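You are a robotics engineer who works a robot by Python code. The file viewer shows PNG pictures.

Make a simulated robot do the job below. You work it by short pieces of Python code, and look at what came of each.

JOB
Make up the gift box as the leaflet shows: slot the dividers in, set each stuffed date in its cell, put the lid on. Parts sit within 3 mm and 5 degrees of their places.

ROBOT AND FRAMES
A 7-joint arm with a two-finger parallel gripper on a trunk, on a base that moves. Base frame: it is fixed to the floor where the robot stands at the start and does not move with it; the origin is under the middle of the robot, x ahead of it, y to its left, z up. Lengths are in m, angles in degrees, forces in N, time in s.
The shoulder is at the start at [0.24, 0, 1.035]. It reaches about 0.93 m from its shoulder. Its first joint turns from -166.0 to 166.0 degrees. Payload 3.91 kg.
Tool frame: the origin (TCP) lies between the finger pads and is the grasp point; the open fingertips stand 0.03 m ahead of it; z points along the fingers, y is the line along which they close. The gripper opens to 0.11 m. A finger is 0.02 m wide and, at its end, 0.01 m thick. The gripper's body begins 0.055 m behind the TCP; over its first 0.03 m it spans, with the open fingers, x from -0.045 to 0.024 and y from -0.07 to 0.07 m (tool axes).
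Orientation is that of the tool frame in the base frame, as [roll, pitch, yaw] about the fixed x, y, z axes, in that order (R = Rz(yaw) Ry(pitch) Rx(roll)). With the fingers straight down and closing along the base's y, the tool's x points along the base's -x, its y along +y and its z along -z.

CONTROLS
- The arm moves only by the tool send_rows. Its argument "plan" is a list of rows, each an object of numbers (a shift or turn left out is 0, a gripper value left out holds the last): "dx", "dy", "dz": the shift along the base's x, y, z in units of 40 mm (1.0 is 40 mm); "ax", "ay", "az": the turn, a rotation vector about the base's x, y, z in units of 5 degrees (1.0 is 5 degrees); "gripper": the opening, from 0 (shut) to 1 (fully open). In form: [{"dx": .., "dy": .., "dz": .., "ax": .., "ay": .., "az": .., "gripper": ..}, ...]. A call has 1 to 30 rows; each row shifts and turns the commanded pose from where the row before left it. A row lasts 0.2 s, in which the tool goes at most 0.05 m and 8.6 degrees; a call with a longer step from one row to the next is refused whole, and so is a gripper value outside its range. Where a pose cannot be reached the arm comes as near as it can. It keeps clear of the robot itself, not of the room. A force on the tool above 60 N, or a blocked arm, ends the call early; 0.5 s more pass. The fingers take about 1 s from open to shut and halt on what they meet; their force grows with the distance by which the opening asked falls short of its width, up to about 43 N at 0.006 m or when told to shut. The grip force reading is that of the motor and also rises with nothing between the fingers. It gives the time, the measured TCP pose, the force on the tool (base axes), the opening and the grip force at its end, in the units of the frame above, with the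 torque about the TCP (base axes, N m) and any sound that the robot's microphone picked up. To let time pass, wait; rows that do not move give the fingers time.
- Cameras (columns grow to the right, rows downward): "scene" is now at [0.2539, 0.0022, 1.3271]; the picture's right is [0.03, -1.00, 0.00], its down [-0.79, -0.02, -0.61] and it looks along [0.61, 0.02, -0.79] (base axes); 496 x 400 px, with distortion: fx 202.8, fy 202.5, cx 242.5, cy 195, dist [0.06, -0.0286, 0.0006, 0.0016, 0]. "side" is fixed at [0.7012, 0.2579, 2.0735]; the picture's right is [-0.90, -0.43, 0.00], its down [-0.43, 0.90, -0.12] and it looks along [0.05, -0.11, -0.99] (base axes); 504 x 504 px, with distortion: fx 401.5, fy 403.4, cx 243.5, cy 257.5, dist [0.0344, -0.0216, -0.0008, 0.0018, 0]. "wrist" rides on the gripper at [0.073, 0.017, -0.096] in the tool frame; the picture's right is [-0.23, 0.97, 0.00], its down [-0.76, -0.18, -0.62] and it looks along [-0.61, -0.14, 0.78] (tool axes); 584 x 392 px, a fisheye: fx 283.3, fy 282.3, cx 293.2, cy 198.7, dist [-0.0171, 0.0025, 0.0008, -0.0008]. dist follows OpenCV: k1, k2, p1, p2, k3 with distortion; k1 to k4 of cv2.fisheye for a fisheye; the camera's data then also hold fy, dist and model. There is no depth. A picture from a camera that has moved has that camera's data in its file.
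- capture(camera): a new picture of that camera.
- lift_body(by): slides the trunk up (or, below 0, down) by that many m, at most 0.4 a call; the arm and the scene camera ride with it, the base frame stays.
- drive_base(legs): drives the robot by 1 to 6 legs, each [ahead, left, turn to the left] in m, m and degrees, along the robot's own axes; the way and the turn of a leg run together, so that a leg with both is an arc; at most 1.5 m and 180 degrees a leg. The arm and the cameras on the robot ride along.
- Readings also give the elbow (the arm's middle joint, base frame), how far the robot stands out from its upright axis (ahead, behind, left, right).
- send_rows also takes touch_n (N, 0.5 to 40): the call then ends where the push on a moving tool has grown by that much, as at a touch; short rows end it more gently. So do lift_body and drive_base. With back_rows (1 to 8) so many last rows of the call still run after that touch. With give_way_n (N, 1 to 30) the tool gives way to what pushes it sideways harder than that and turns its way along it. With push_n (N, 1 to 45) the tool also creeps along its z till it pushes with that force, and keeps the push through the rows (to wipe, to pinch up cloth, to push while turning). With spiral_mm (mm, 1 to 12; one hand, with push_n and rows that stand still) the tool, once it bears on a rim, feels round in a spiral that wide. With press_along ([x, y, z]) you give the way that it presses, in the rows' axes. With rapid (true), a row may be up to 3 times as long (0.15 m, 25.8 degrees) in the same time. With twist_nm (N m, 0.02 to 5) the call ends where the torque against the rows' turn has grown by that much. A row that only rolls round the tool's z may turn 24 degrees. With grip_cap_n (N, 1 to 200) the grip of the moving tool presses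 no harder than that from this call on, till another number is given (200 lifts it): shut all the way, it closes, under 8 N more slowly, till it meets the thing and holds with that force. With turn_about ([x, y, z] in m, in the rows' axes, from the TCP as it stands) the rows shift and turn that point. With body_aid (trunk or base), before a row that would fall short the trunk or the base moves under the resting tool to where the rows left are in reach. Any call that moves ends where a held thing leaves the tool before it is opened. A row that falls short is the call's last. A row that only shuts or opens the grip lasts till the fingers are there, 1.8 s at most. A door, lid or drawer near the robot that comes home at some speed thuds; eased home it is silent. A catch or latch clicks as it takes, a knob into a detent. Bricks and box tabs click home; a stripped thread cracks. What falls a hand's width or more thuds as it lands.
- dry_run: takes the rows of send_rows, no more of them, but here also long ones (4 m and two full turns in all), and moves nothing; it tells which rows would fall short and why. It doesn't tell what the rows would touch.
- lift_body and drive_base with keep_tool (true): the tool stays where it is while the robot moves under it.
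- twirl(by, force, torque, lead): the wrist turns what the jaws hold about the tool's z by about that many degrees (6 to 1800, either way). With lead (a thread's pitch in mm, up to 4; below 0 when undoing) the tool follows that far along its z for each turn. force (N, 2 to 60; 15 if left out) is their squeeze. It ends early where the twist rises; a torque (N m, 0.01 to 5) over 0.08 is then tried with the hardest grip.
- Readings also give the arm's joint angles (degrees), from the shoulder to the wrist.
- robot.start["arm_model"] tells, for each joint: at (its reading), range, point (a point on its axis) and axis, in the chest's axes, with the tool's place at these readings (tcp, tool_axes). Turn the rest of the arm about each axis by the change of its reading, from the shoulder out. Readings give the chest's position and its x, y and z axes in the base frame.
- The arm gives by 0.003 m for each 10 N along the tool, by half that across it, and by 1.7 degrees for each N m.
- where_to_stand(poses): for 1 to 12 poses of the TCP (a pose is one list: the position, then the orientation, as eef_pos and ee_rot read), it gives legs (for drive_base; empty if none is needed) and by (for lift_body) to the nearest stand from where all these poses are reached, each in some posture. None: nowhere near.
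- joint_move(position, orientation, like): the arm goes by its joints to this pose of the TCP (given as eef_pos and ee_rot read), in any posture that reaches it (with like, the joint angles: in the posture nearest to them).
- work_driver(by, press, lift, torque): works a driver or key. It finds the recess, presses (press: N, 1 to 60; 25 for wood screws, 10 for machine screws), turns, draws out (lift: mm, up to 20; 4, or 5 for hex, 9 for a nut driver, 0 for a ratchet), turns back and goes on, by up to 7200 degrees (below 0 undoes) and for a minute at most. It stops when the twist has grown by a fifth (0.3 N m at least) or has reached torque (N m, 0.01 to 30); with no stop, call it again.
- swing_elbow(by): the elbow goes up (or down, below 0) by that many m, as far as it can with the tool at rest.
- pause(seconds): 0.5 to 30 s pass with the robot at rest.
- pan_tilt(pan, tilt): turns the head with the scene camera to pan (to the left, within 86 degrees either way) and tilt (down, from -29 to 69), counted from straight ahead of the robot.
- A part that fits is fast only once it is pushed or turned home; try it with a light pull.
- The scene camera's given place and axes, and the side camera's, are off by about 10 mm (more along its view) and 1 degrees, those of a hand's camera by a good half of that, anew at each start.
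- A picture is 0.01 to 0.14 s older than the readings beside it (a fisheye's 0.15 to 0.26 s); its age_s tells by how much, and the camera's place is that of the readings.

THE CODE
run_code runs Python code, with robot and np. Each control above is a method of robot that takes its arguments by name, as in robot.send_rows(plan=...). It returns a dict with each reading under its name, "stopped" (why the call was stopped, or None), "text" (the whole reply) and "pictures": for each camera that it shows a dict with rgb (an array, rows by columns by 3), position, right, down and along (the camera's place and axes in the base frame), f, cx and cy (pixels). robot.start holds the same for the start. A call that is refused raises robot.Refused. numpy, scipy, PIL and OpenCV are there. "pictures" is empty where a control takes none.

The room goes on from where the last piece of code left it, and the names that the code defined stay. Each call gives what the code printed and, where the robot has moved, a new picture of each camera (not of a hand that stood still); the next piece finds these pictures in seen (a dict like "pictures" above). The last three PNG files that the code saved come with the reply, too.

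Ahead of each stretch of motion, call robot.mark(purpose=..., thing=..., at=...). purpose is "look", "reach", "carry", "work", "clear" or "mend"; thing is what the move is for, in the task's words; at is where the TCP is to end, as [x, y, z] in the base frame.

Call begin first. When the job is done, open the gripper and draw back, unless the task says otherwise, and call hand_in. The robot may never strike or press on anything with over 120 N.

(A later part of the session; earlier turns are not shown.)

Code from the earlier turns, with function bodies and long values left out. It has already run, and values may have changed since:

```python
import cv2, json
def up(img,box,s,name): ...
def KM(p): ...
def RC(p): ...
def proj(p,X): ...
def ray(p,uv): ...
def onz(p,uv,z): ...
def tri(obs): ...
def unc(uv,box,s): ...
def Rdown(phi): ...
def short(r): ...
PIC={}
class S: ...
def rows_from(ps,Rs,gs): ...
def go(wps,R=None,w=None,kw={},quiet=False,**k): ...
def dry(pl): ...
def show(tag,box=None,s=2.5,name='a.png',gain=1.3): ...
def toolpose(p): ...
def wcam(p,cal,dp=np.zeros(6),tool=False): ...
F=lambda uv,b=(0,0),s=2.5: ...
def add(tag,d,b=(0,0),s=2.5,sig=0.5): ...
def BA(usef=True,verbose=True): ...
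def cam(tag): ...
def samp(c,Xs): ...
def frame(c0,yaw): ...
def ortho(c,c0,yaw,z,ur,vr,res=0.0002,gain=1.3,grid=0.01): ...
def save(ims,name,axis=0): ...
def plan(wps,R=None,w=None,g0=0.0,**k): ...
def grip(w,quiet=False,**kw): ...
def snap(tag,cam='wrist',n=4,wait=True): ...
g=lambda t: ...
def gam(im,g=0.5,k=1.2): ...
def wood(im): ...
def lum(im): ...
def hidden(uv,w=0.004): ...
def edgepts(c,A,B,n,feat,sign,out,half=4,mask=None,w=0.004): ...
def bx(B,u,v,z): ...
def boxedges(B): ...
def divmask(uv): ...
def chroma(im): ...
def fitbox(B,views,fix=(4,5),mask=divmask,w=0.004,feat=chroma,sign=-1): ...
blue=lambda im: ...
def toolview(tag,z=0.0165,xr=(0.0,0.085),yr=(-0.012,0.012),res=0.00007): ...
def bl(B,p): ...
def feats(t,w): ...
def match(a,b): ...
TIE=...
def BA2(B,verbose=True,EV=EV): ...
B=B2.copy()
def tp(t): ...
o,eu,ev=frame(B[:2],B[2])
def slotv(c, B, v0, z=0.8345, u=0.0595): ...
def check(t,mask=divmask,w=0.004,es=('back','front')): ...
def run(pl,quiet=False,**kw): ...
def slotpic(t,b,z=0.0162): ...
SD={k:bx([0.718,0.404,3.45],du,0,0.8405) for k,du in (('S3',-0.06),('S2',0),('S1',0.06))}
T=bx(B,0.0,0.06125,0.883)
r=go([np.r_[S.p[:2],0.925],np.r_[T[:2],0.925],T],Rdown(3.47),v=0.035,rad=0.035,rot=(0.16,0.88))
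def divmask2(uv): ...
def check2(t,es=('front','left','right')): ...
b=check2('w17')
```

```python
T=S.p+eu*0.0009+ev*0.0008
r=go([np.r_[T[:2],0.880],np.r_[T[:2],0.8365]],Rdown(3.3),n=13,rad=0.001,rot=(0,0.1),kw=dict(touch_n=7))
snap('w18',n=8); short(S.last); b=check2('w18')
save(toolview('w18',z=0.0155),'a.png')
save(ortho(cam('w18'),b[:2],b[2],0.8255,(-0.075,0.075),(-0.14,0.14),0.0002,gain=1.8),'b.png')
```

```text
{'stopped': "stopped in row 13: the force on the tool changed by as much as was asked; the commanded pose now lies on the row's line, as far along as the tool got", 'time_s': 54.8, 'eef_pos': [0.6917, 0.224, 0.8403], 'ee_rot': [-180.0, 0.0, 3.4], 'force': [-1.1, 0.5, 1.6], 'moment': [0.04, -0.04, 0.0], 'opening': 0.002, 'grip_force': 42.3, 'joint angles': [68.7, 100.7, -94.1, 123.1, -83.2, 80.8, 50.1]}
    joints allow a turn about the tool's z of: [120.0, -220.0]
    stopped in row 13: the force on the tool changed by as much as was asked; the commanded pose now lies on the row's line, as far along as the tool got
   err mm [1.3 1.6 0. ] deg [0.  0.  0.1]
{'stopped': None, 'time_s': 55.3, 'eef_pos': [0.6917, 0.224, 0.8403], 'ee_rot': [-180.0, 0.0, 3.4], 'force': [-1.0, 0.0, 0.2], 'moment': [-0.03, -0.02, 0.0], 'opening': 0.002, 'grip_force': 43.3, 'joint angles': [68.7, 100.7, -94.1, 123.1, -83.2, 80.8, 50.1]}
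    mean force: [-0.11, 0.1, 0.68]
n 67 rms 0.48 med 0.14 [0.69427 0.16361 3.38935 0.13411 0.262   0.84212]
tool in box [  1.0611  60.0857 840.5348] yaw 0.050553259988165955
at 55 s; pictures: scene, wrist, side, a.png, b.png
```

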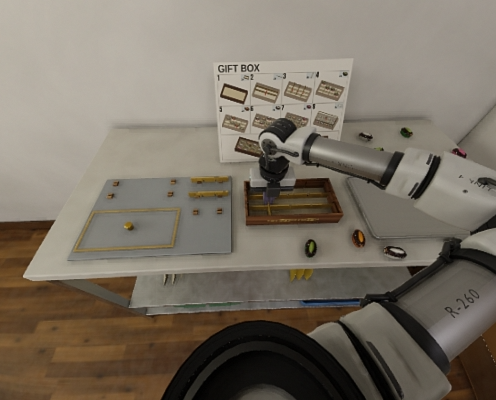

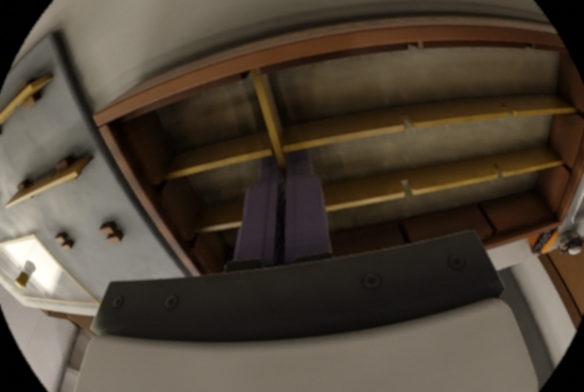

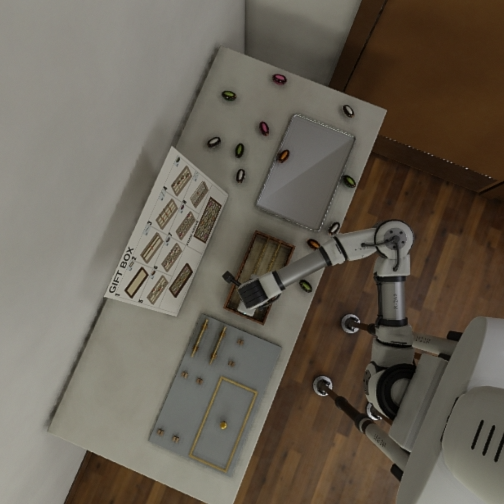

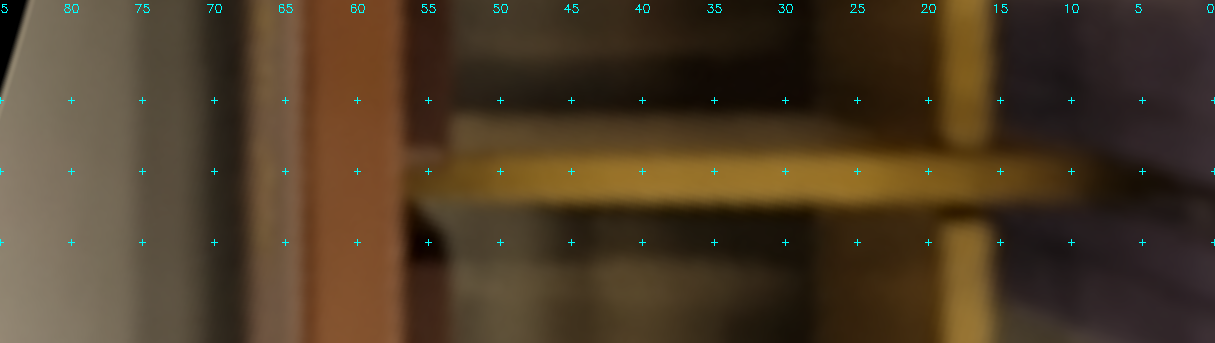

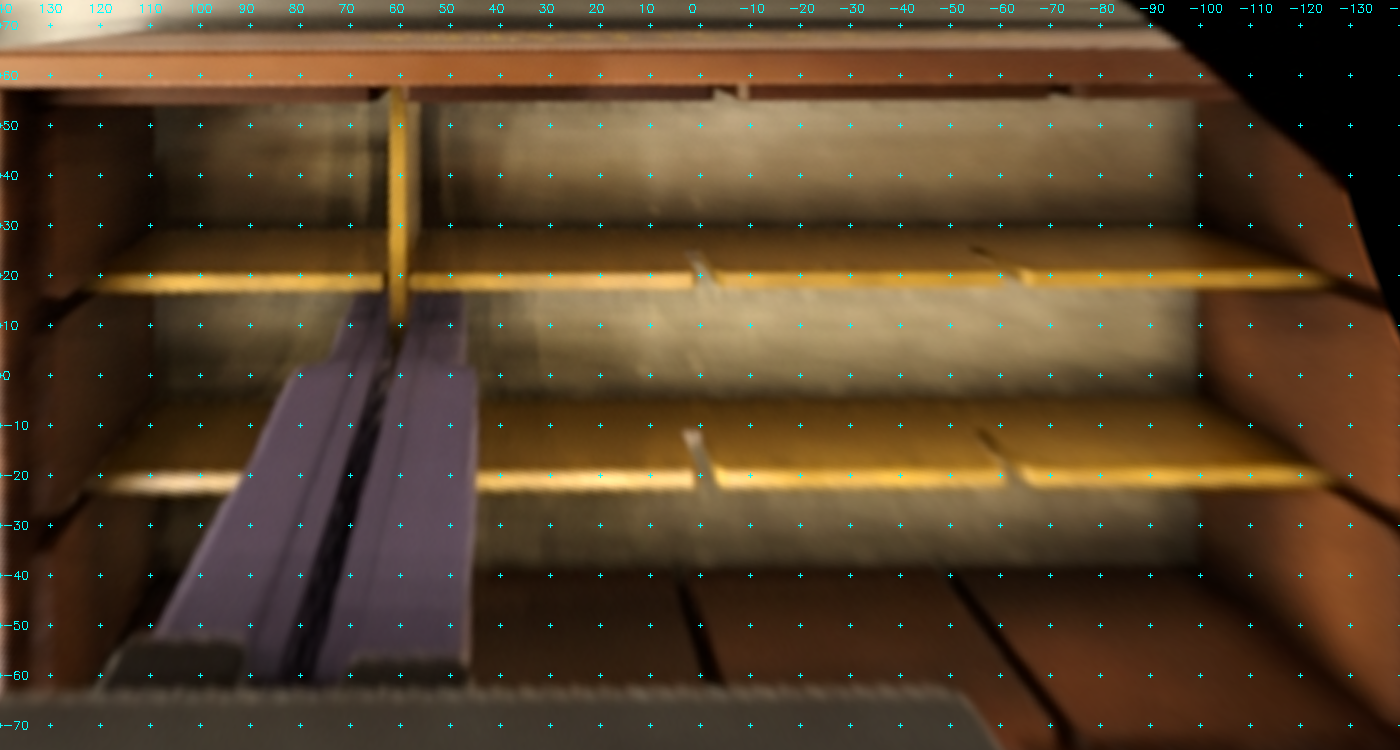

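```python
def fetch_short(k,T):
    robot.mark(purpose='clear',thing='short divider',at=[S.p[0],S.p[1],0.90])
    grip(0.028,quiet=True)
    G=SD[k]; robot.mark(purpose='reach',thing='short divider',at=G.tolist())
    r=go([np.r_[S.p[:2],0.915],np.r_[G[:2],0.915],G],Rdown(93.4),v=0.035,rad=0.03,rot=(0.17,0.82),quiet=True)
    print(r['stopped'],r['eef_pos'],r['force'])
    if r['stopped']: return
    r=grip(0,quiet=True); print(r['opening'],r['force'])
    robot.mark(purpose='carry',thing='short divider',at=[T[0],T[1],0.84])
    return go([np.r_[S.p[:2],0.925],np.r_[T[:2],0.925],T],Rdown(3.3),v=0.035,rad=0.035,rot=(0.15,0.86))
B[:3]=[0.6930,0.1615,3.4]
fetch_short('S2',bx(B,0.0003,-0.0006,0.883))
def hov(t,v0):
    snap(t,n=8); b=check2(t,('left','right','front'))
    save(toolview(t,z=0.0155),'a.png')
    save(ortho(cam(t),b[:2],b[2],0.8255,(-0.075,0.075),(-0.14,0.14),0.0002,gain=1.8),'b.png')
    save([ortho(cam(t),b[:2],b[2],b[5]-0.0076,(0.048,0.072),(v-0.0135,v+0.0135),0.00007,gain=2.2,grid=0.005)[:,:385] for v in (0.0615,0,-0.0615)],'c.png',1)
    return b
b=hov('w19',0)
```

```text
None [0.7185, 0.4042, 0.8394] [-0.9, -1.0, -0.3]
0.0022 [-1.4, -0.2, 1.0]
{'stopped': None, 'time_s': 65.9, 'eef_pos': [0.6919, 0.1602, 0.8821], 'ee_rot': [-180.0, 0.0, 3.4], 'force': [-0.1, -0.4, -0.3], 'moment': [-0.01, -0.01, 0.0], 'opening': 0.0022, 'grip_force': 42.9, 'joint angles': [76.5, 102.6, -88.7, 119.7, -78.4, 84.8, 39.5]}
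    joints allow a turn about the tool's z of: [130.0, -210.0]
   err mm [-1.4 -0.7 -0.9] deg [0.  0.  0.1]
n 129 rms 0.62 med 0.42 [0.69382 0.16278 3.86771 0.13411 0.262   0.84212]
tool in box [ -1.4813  -2.0711 881.8519] yaw -0.4548621723564885
at 66 s; pictures: scene, wrist, side, a.png, b.png, c.png
```

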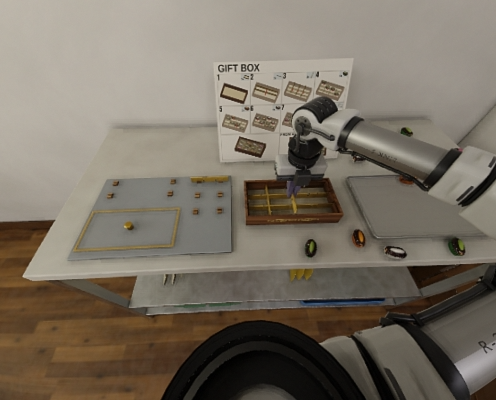

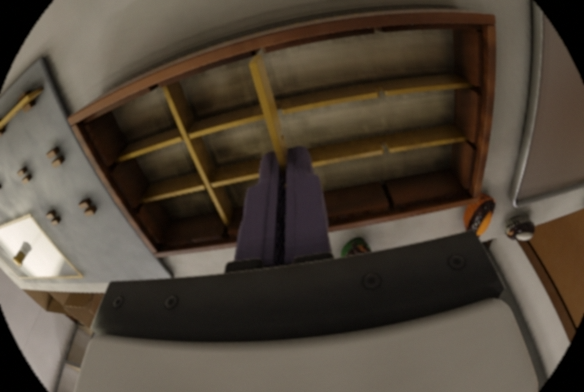

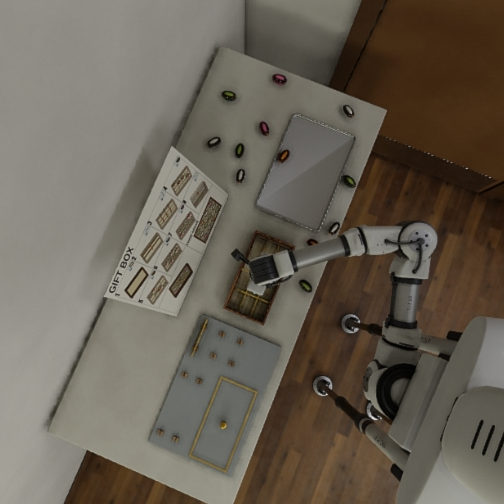

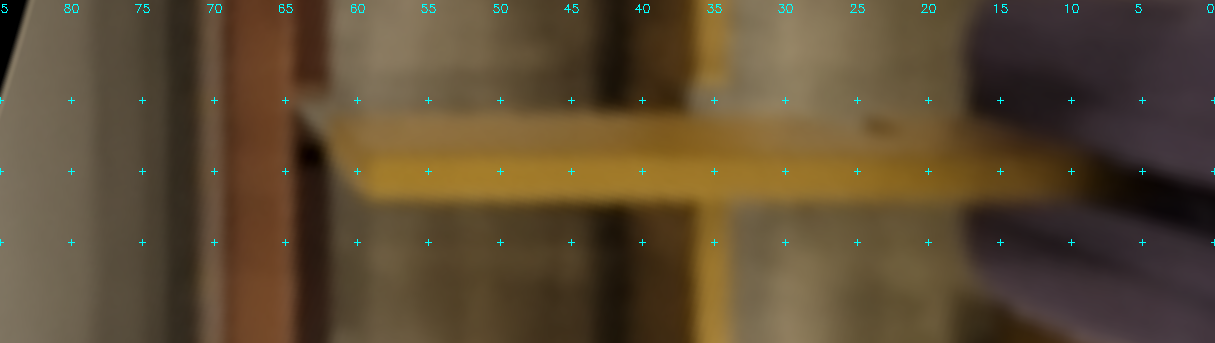

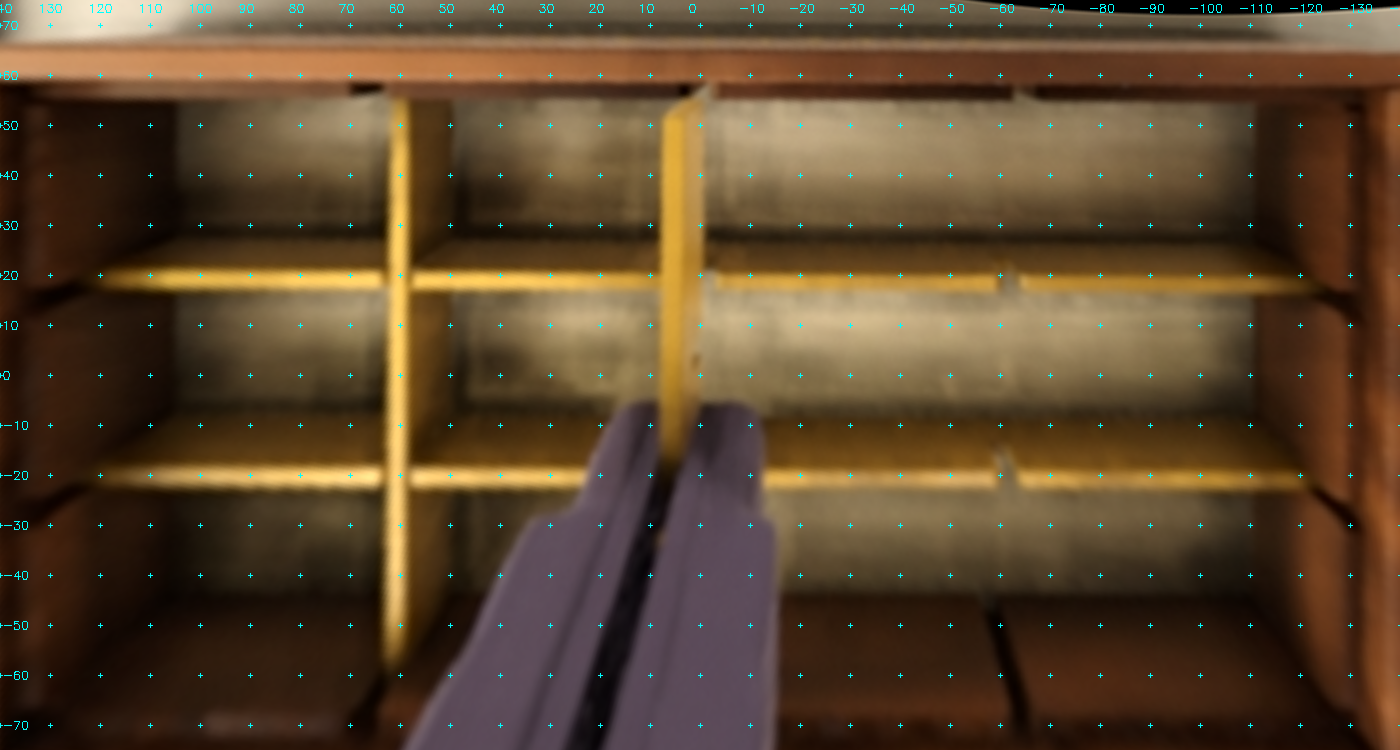

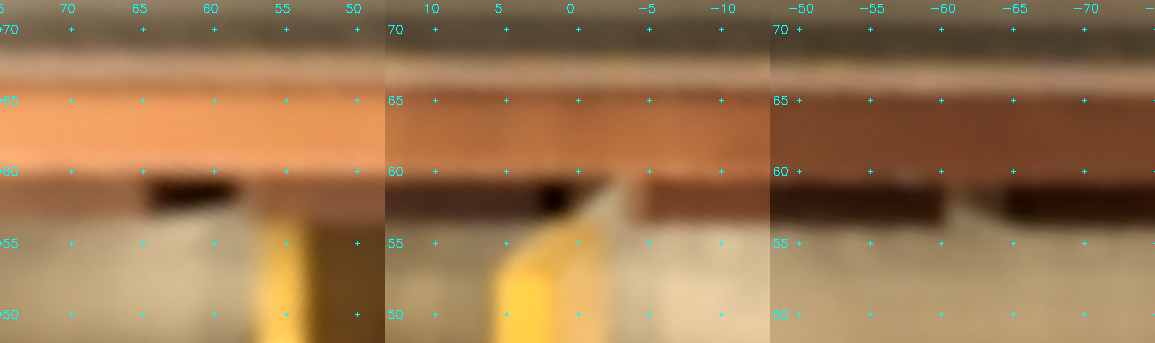

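```python
T=S.p+eu*0.0013+ev*0.0008
r=go([np.r_[T[:2],0.8805],np.r_[T[:2],0.8365]],Rdown(3.35),n=13,rad=0.001,rot=(0,0.1),kw=dict(touch_n=7))
b=hov('w20',0); short(S.last)
```

```text
{'stopped': "stopped in row 13: the force on the tool changed by as much as was asked; the commanded pose now lies on the row's line, as far along as the tool got", 'time_s': 69.6, 'eef_pos': [0.6946, 0.1614, 0.8399], 'ee_rot': [-180.0, 0.0, 3.4], 'force': [0.1, -0.3, 0.4], 'moment': [-0.02, 0.09, 0.01], 'opening': 0.0022, 'grip_force': 43.1, 'joint angles': [75.4, 100.0, -93.9, 120.1, -83.2, 81.7, 40.4]}
    joints allow a turn about the tool's z of: [130.0, -210.0]
    stopped in row 13: the force on the tool changed by as much as was asked; the commanded pose now lies on the row's line, as far along as the tool got
   err mm [ 0.  -0.4  0. ] deg [0.   0.   0.05]
n 86 rms 0.45 med 0.24 [0.69219 0.16181 3.62783 0.13411 0.262   0.84212]
tool in box [  2.2341  -0.6589 840.4544] yaw -0.23856113383971422
{'stopped': None, 'time_s': 70.1, 'eef_pos': [0.6946, 0.1613, 0.8399], 'ee_rot': [-180.0, 0.0, 3.4], 'force': [0.4, 0.5, -0.1], 'moment': [-0.02, 0.05, -0.02], 'opening': 0.0022, 'grip_force': 43.3, 'joint angles': [75.4, 100.0, -93.9, 120.1, -83.2, 81.7, 40.4]}
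    mean force: [0.28, 0.08, 0.34]
at 70 s; pictures: scene, wrist, side, a.png, b.png, c.png
```

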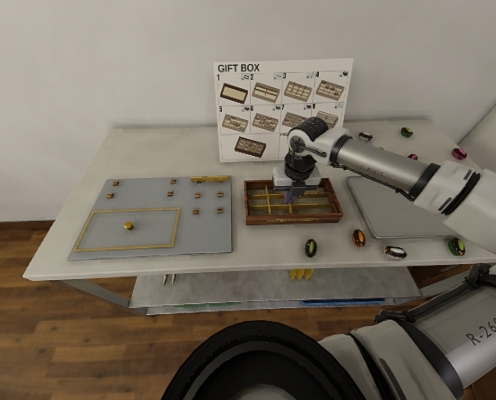

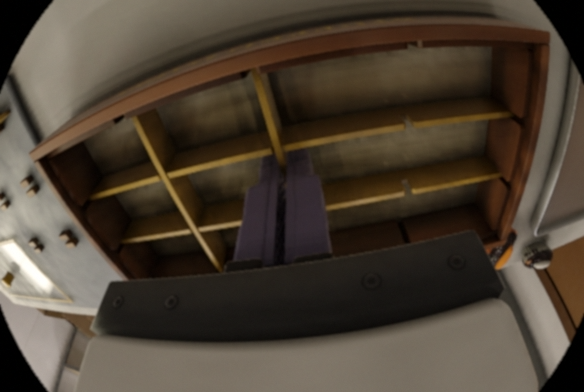

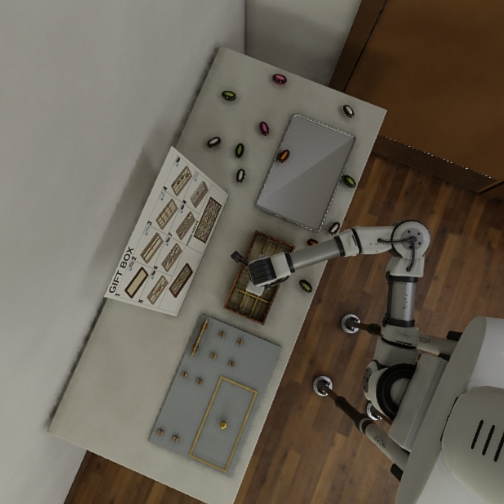

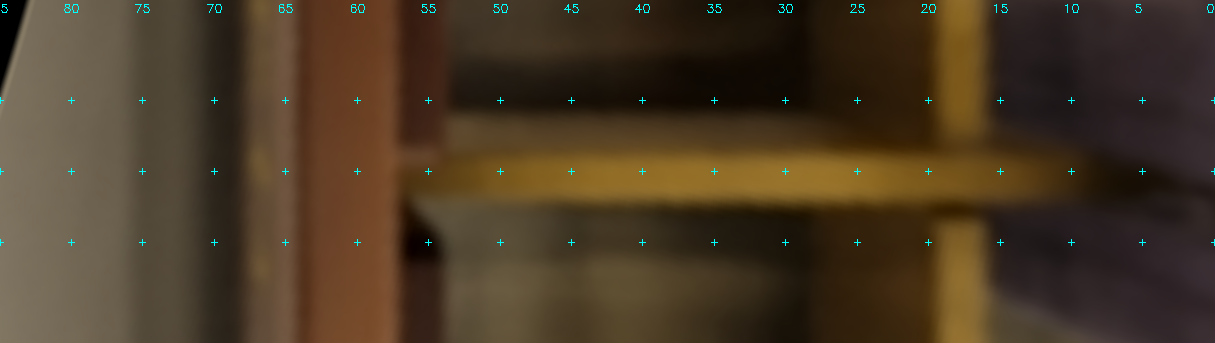

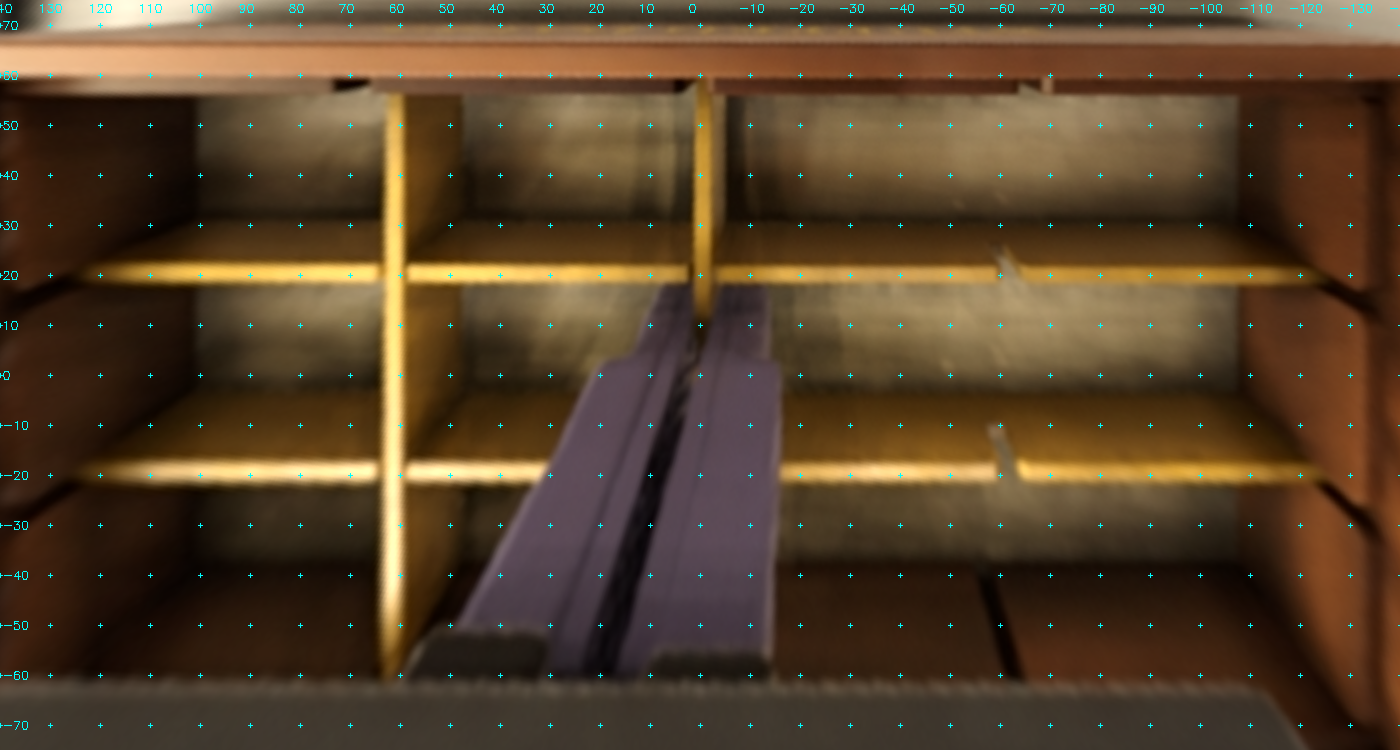

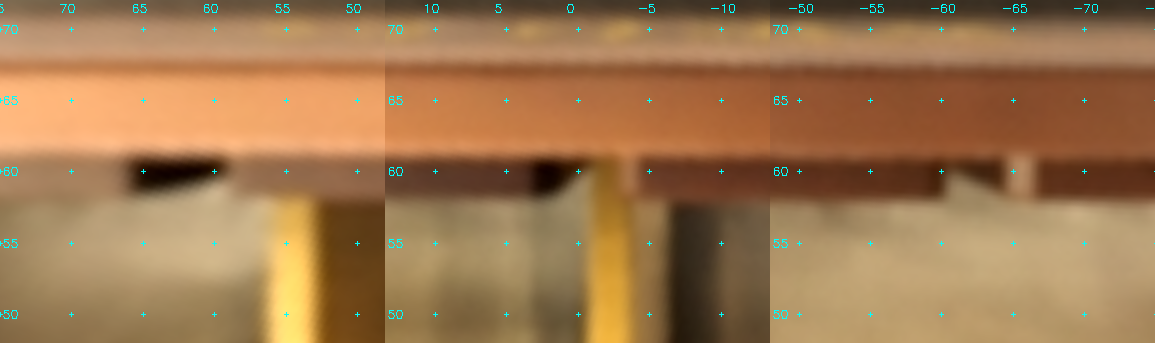

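```python
T=S.p-ev*0.0618-eu*0.0002; T[2]=0.883; print(T)
fetch_short('S1',T)
b=hov('w21',0)
```

```text
[0.6981 0.1001 0.883 ]
None [0.7779, 0.408, 0.8411] [0.1, 0.7, -0.3]
0.0021 [-0.2, -1.0, 0.0]
{'stopped': None, 'time_s': 80.7, 'eef_pos': [0.6997, 0.1011, 0.8812], 'ee_rot': [179.9, -0.1, 3.3], 'force': [-0.1, 0.1, -0.4], 'moment': [-0.01, 0.01, -0.03], 'opening': 0.0021, 'grip_force': 42.8, 'joint angles': [81.0, 102.0, -89.2, 114.7, -78.9, 85.7, 30.1]}
    joints allow a turn about the tool's z of: [140.0, -200.0]
   err mm [ 1.6  1.  -1.8] deg [-0.09 -0.11 -0.  ]
n 130 rms 0.42 med 0.33 [0.69502 0.16287 3.5236  0.13411 0.262   0.84212]
tool in box [  0.2145 -61.6045 882.2191] yaw -0.19864703885351842
at 81 s; pictures: scene, wrist, side, a.png, b.png, c.png
```

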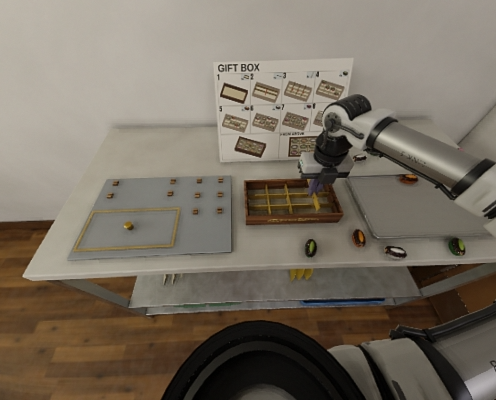

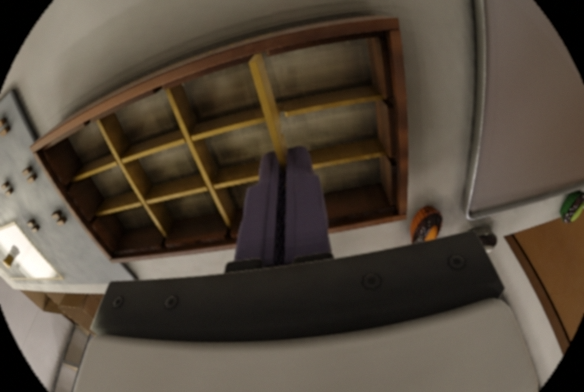

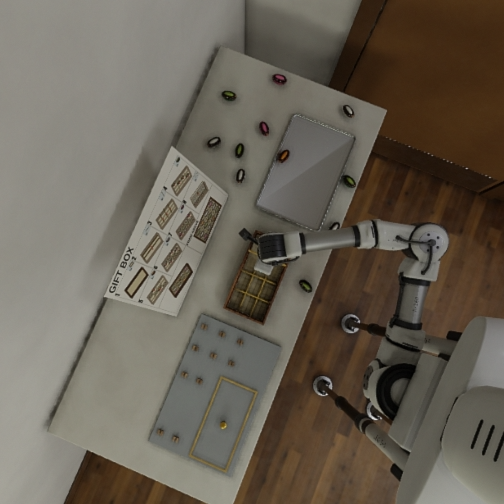

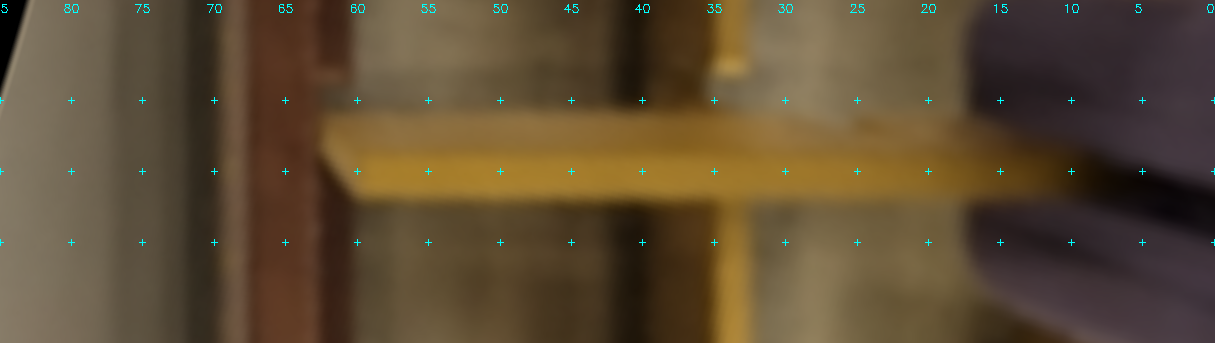

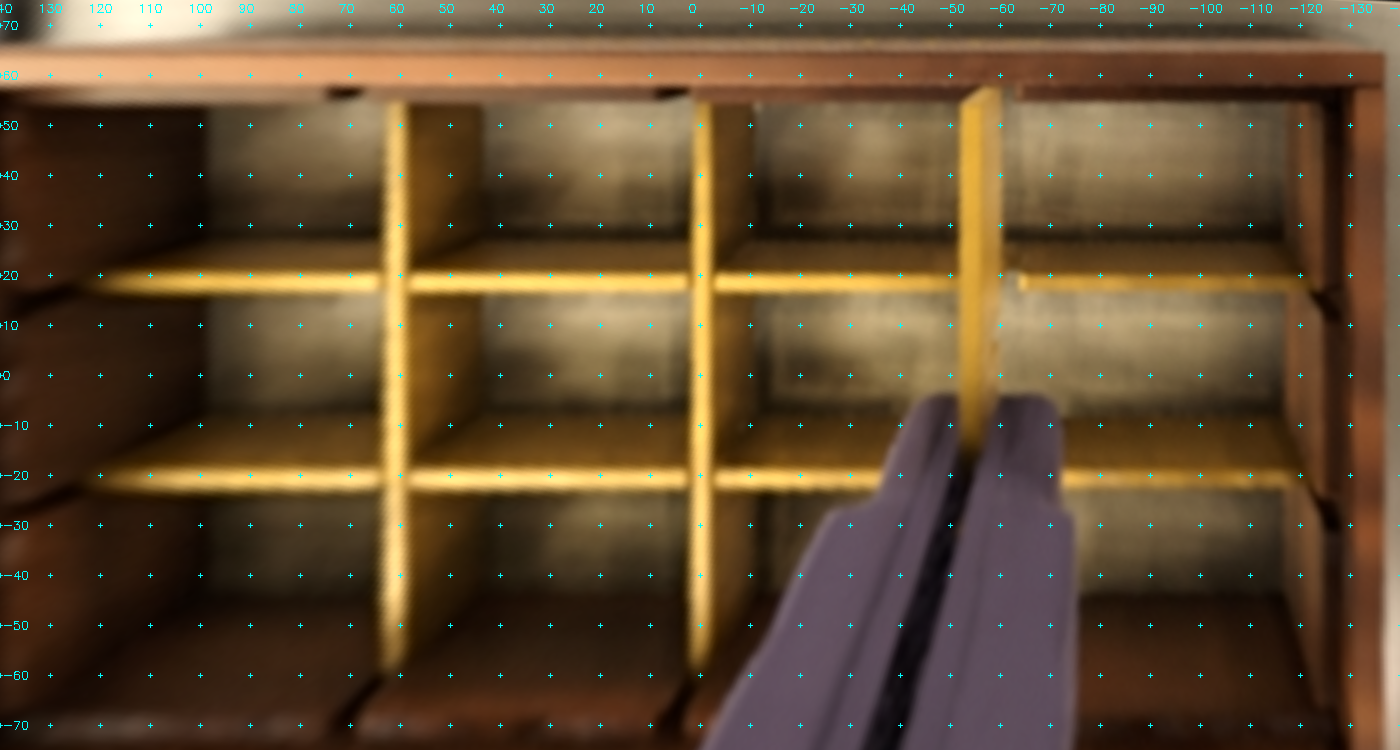

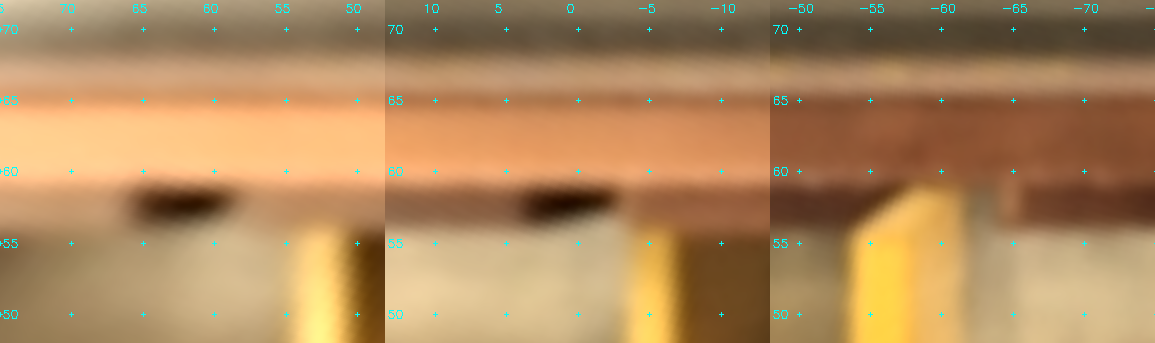

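```python
T=S.p-eu*0.0014-ev*0.0003
r=go([np.r_[T[:2],0.8815],np.r_[T[:2],0.8365]],Rdown(3.4),n=14,rad=0.0005,rot=(0,0.1),kw=dict(touch_n=7))
b=hov('w22',0); short(S.last)
```

```text
{'stopped': "stopped in row 14: the force on the tool changed by as much as was asked; the commanded pose now lies on the row's line, as far along as the tool got", 'time_s': 84.6, 'eef_pos': [0.6979, 0.1004, 0.8422], 'ee_rot': [179.9, -0.1, 3.3], 'force': [0.2, 0.3, 0.3], 'moment': [-0.01, 0.08, 0.0], 'opening': 0.0021, 'grip_force': 43.1, 'joint angles': [80.7, 99.3, -93.8, 115.5, -83.3, 82.6, 30.7]}
    joints allow a turn about the tool's z of: [140.0, -200.0]
    stopped in row 14: the force on the tool changed by as much as was asked; the commanded pose now lies on the row's line, as far along as the tool got
   err mm [1.2 0.7 0. ] deg [-0.09 -0.11 -0.1 ]
n 80 rms 1.11 med 0.84 [0.69029 0.16169 3.0227  0.13411 0.262   0.84212]
tool in box [  4.2782 -61.6064 841.7548] yaw 0.3019391476689779
{'stopped': None, 'time_s': 85.1, 'eef_pos': [0.6979, 0.1004, 0.8422], 'ee_rot': [179.9, 0.0, 3.3], 'force': [0.1, 0.2, 0.6], 'moment': [0.02, 0.02, 0.0], 'opening': 0.0021, 'grip_force': 43.3, 'joint angles': [80.7, 99.3, -93.8, 115.5, -83.3, 82.6, 30.7]}
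    mean force: [0.02, -0.06, 0.75]
at 85 s; pictures: scene, wrist, side, a.png, b.png, c.png
```

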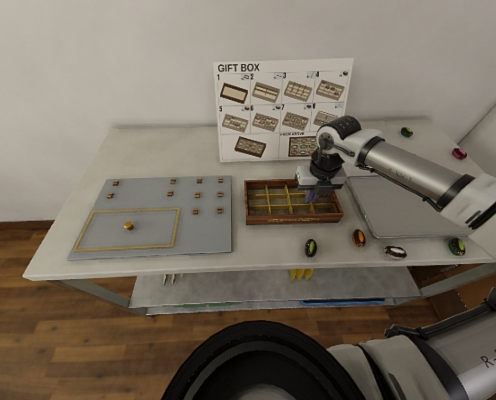

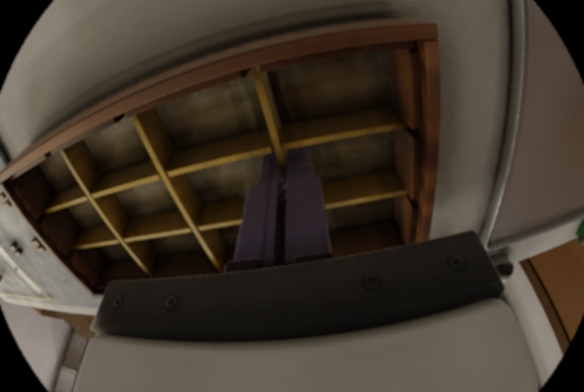

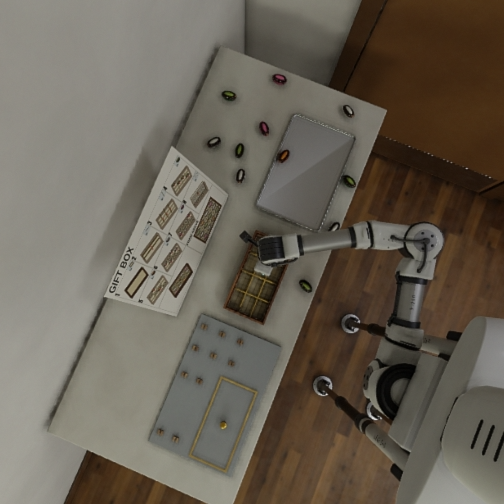

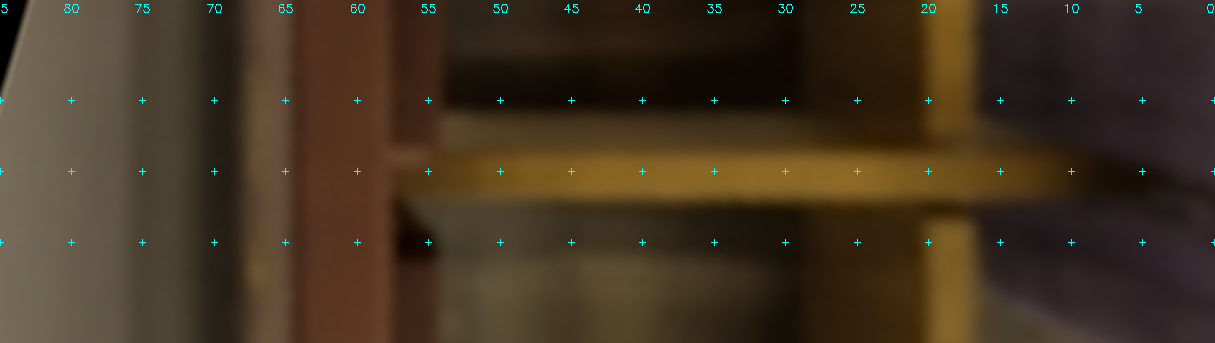

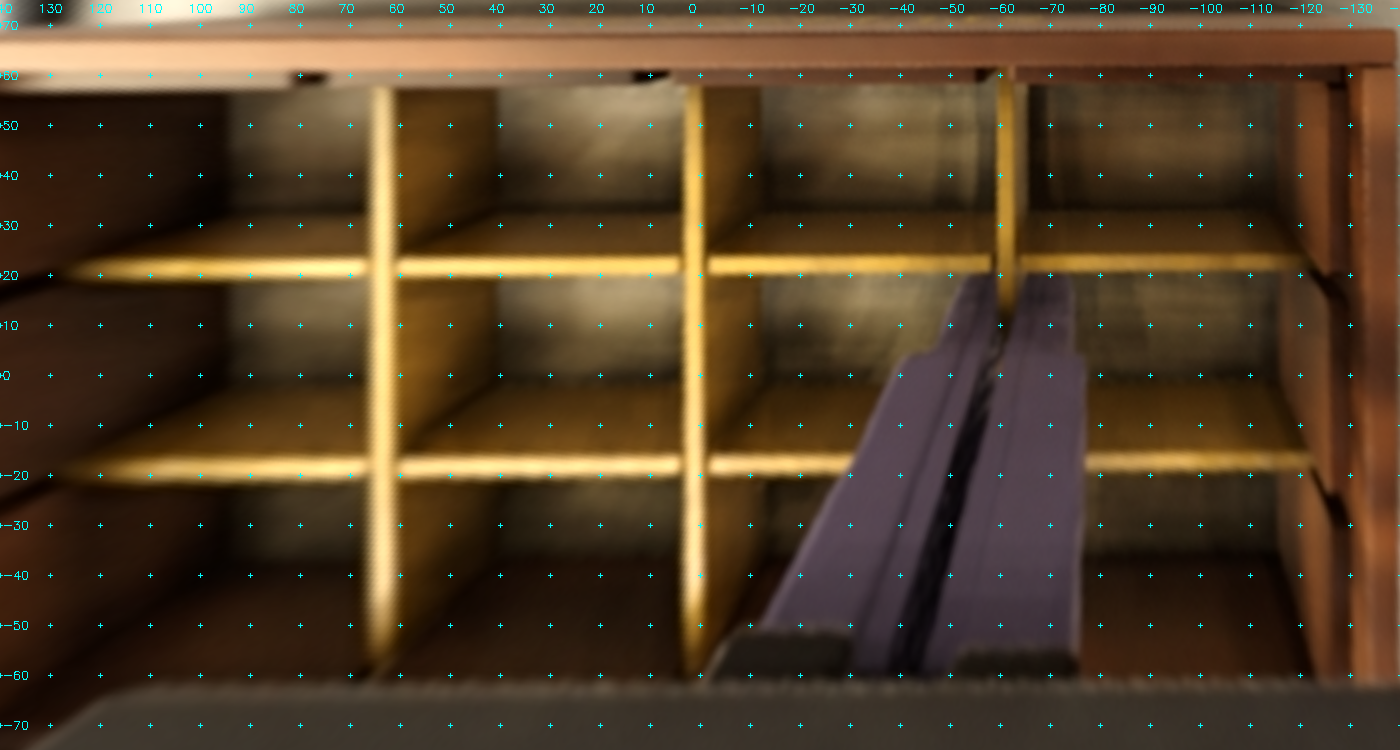

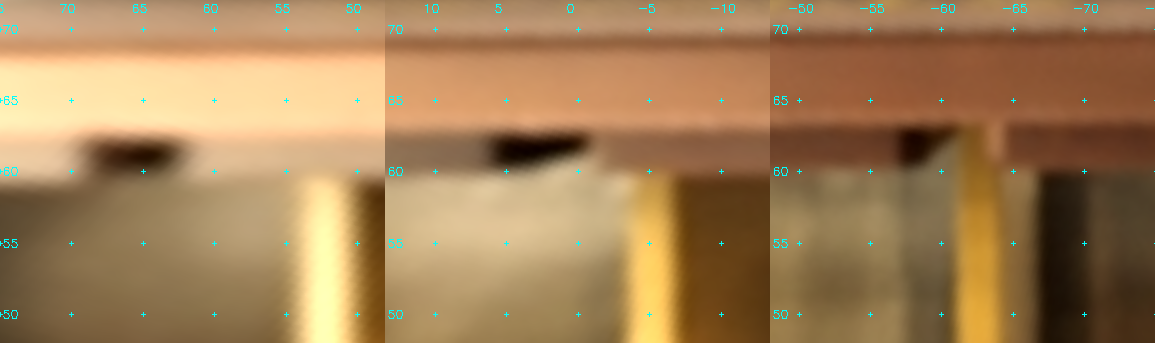

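```python
Xg,e=tri([(cam('w8'),F((444,533))),(cam('w9'),np.array([120,216.5])),(cam('w15'),np.array([124,245.5])),(cam('w14'),np.array([146.5,209]))]); print(Xg,e)
def look(c,P0,half=0.035,n=350,gain=1.6):
    # pinhole view toward P0, up = +z
    d=np.array(P0)-c['position'];d/=np.linalg.norm(d); rr=np.cross(d,[0,0,1]);rr/=np.linalg.norm(rr); uu=np.cross(rr,d)
    s=np.linspace(-half,half,n); Xs=np.array(P0)+s[None,:,None]*rr-s[:,None,None]*uu
    im=np.ascontiguousarray(gam(np.clip(samp(c,Xs),0,255),0.7,gain))
    for a in np.arange(-0.03,0.031,0.01):
        for b_ in np.arange(-0.03,0.031,0.01): cv2.drawMarker(im,(int((a+half)/2/half*n),int((b_+half)/2/half*n)),(0,255,255),0,5,1)
    cv2.putText(im,'el %.0f az %.0f'%(np.degrees(np.arcsin(-d[2])),np.degrees(np.arctan2(d[1],d[0]))),(5,15),0,0.5,(255,0,0),1)
    return im
P0=[Xg[0],Xg[1],0.812]
ims=[look(cam(t),P0) for t in ['w0','w7b','w8m','w9','w12','w14','w15','w11']]
save([np.concatenate(ims[:4],1),np.concatenate(ims[4:],1)],'a.png')
Xo=tri([(cam('w19'),np.array([482,219])),(cam('w21'),np.array([429,229])),(cam('w17'),np.array([522,209]))]);print(Xo)
save([look(cam(t),[Xo[0][0],Xo[0][1],0.812]) for t in ['w17','w19','w21']],'b.png',1)
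up(gam(PIC['sc1']['rgb'],0.7,1.2),(295,115,480,270),7.5,'c.png')
```

```text
[0.5524 0.124  0.8247] [array([-0.3,  0.1]), array([-2.1,  0.2]), array([2.5, 0.1]), array([ 0.5, -0.5])]
(array([ 0.5773, -0.0143,  0.8065]), [array([-0.7, -1. ]), array([0.7, 2.6]), array([ 0. , -1.4])])
at 85 s; pictures: a.png, b.png, c.png
```

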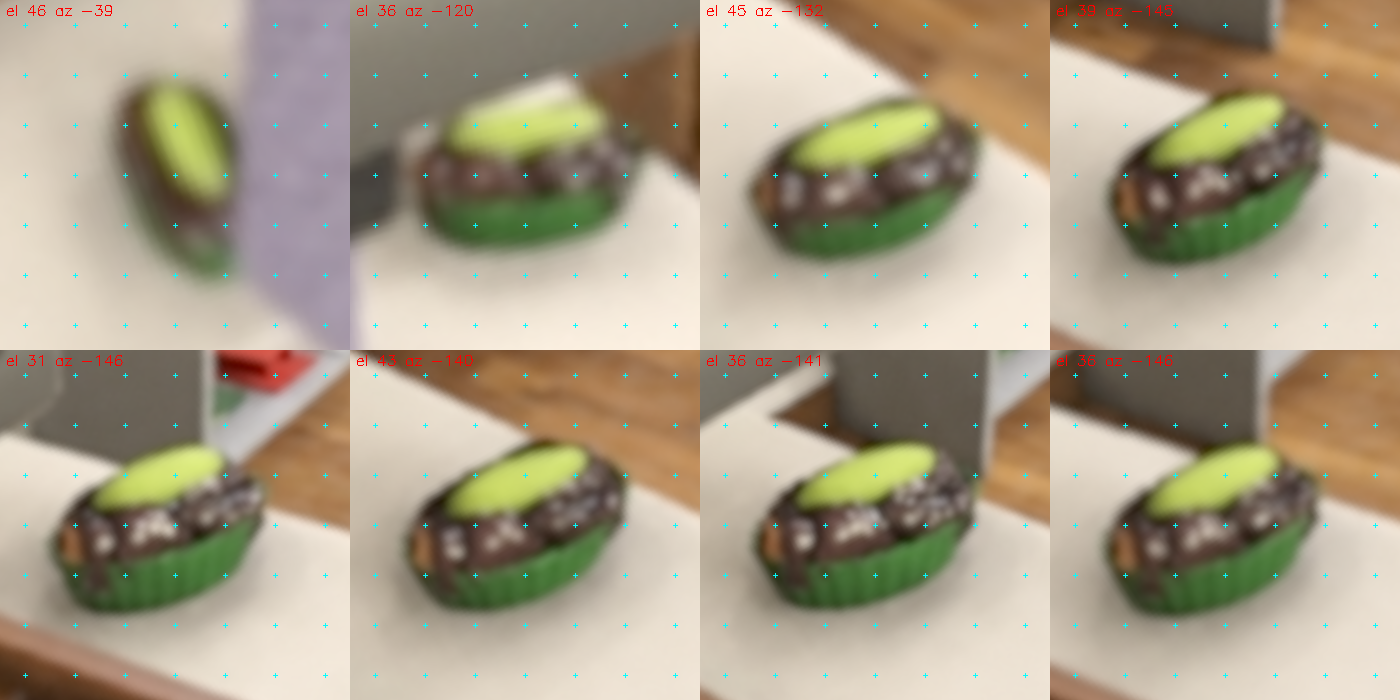

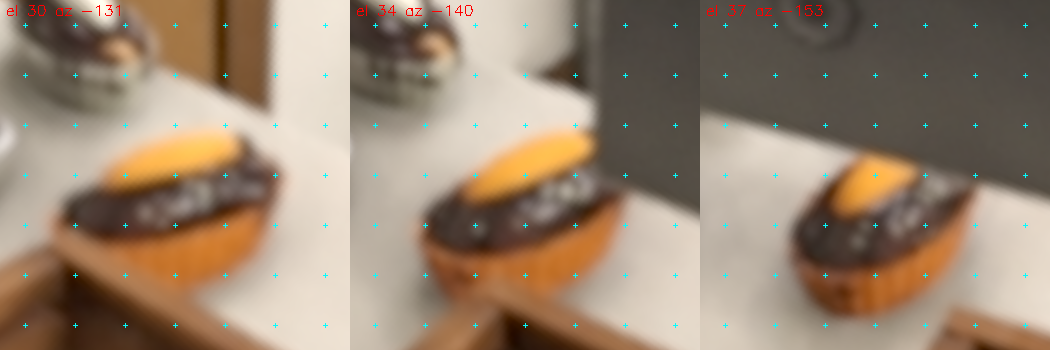

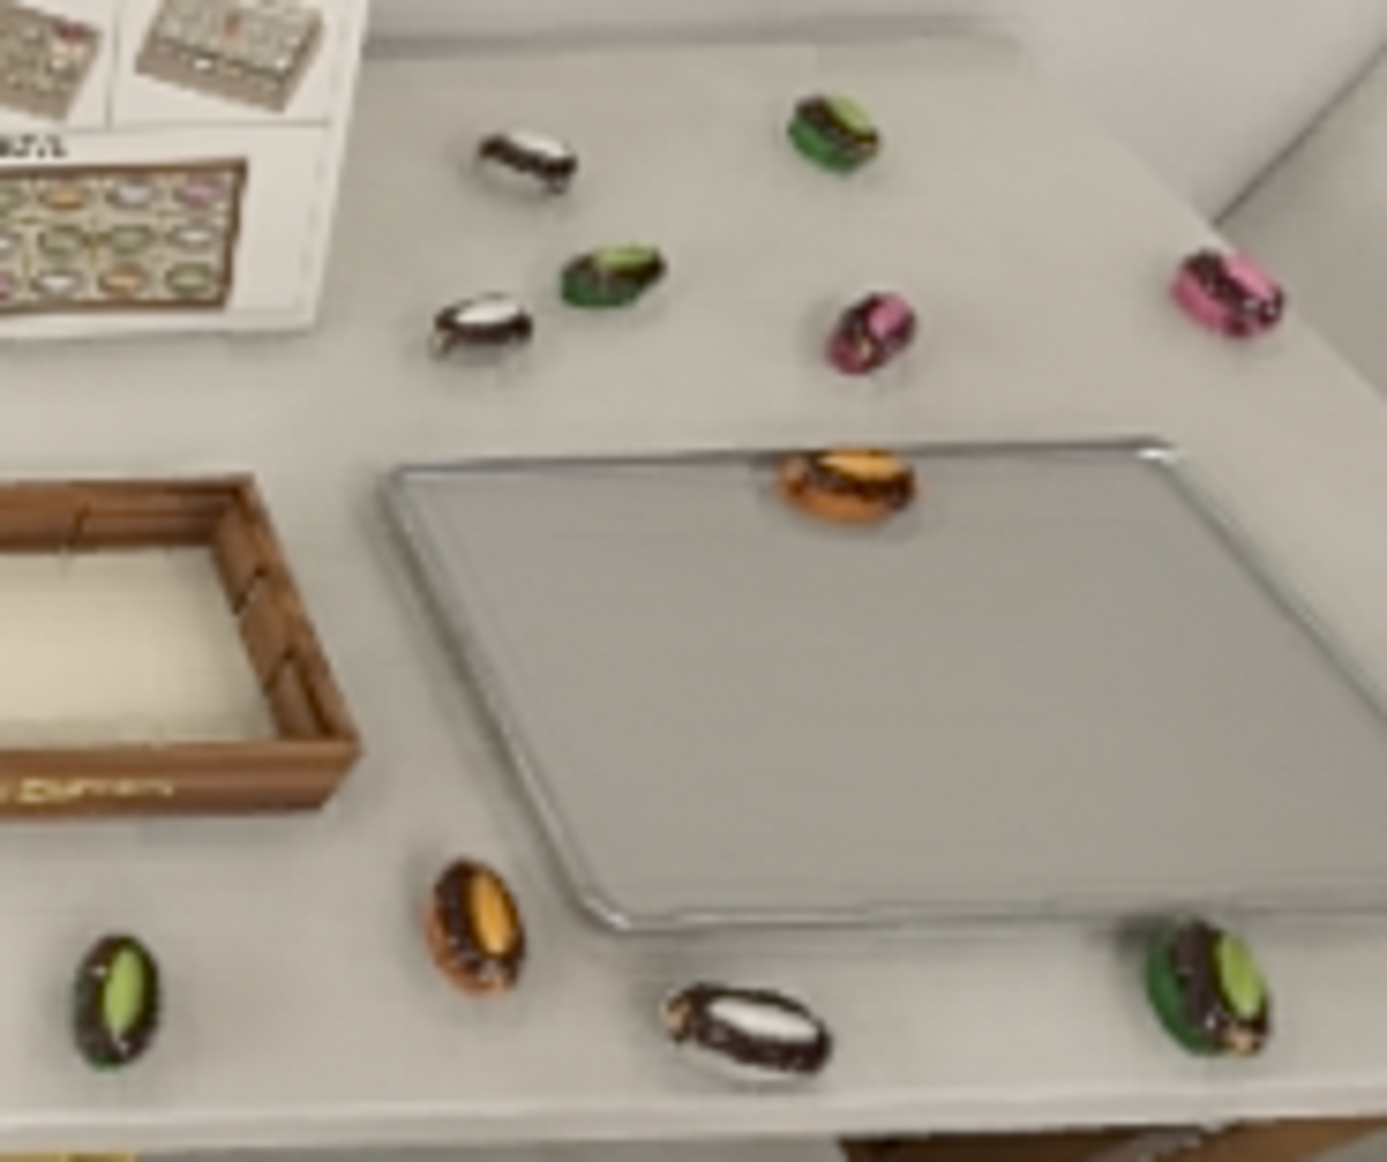

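```python
Lp=np.array([q[4] for q in TIE if q[0] in('w7b','w8') and q[1] in ('w8','w9') and q[4][0]>0.88 and q[4][2]>0.81])
for it in range(4):
    m=Lp.mean(0);n=np.linalg.svd(Lp-m)[2][2]; d=(Lp-m)@n; Lp=Lp[np.abs(d)<max(2*d.std(),0.001)]
n*=np.sign(n[2]); print(m,n,d.std(),len(Lp))
lr=np.cross([0,0,1],n); lr/=np.linalg.norm(lr); lr*=-np.sign(lr[1]); lu=np.cross(n,lr); lu*=np.sign(lu[2])
def hit(c,uv):
    r_=ray(c,uv)[0]; return c['position']+r_*((m-c['position'])@n)/(r_@n)
cor=[hit(cam('w9'),uv) for uv in[(515,141),(583,177),(530,279),(486,245)]]; cc=np.mean(cor,0); print(cor)
def leaf(t,c0,w=0.075,h=0.045,res=0.00022):
    a=np.arange(-w,w,res);b_=np.arange(h,-h,-res); im=samp(cam(t),c0+a[None,:,None]*lr+b_[:,None,None]*lu)
    return np.clip(im/np.percentile(im,97)*255,0,255).astype(np.uint8)
ims=[leaf(t,cc) for t in ['w9','w10','w11','w12','w14','w8m']]
save([np.concatenate(ims[i:i+2],1) for i in(0,2,4)],'a.png')
save([leaf(t,cc-lr*0.1+lu*0.1,0.23,0.16,0.0004) for t in ['w7b']],'b.png')
save([leaf(t,cc-lr*0.1+lu*0.1,0.23,0.16,0.0004) for t in ['w8m']],'c.png')
```

```text
[0.9203 0.1588 0.865 ] [-0.8462 -0.0235  0.5324] 0.0009536907572181815 48
[array([0.8911, 0.1421, 0.8179]), array([0.9268, 0.1426, 0.8745]), array([0.931 , 0.0158, 0.8756]), array([0.8967, 0.0189, 0.8212])]
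at 85 s; pictures: a.png, b.png, c.png
```

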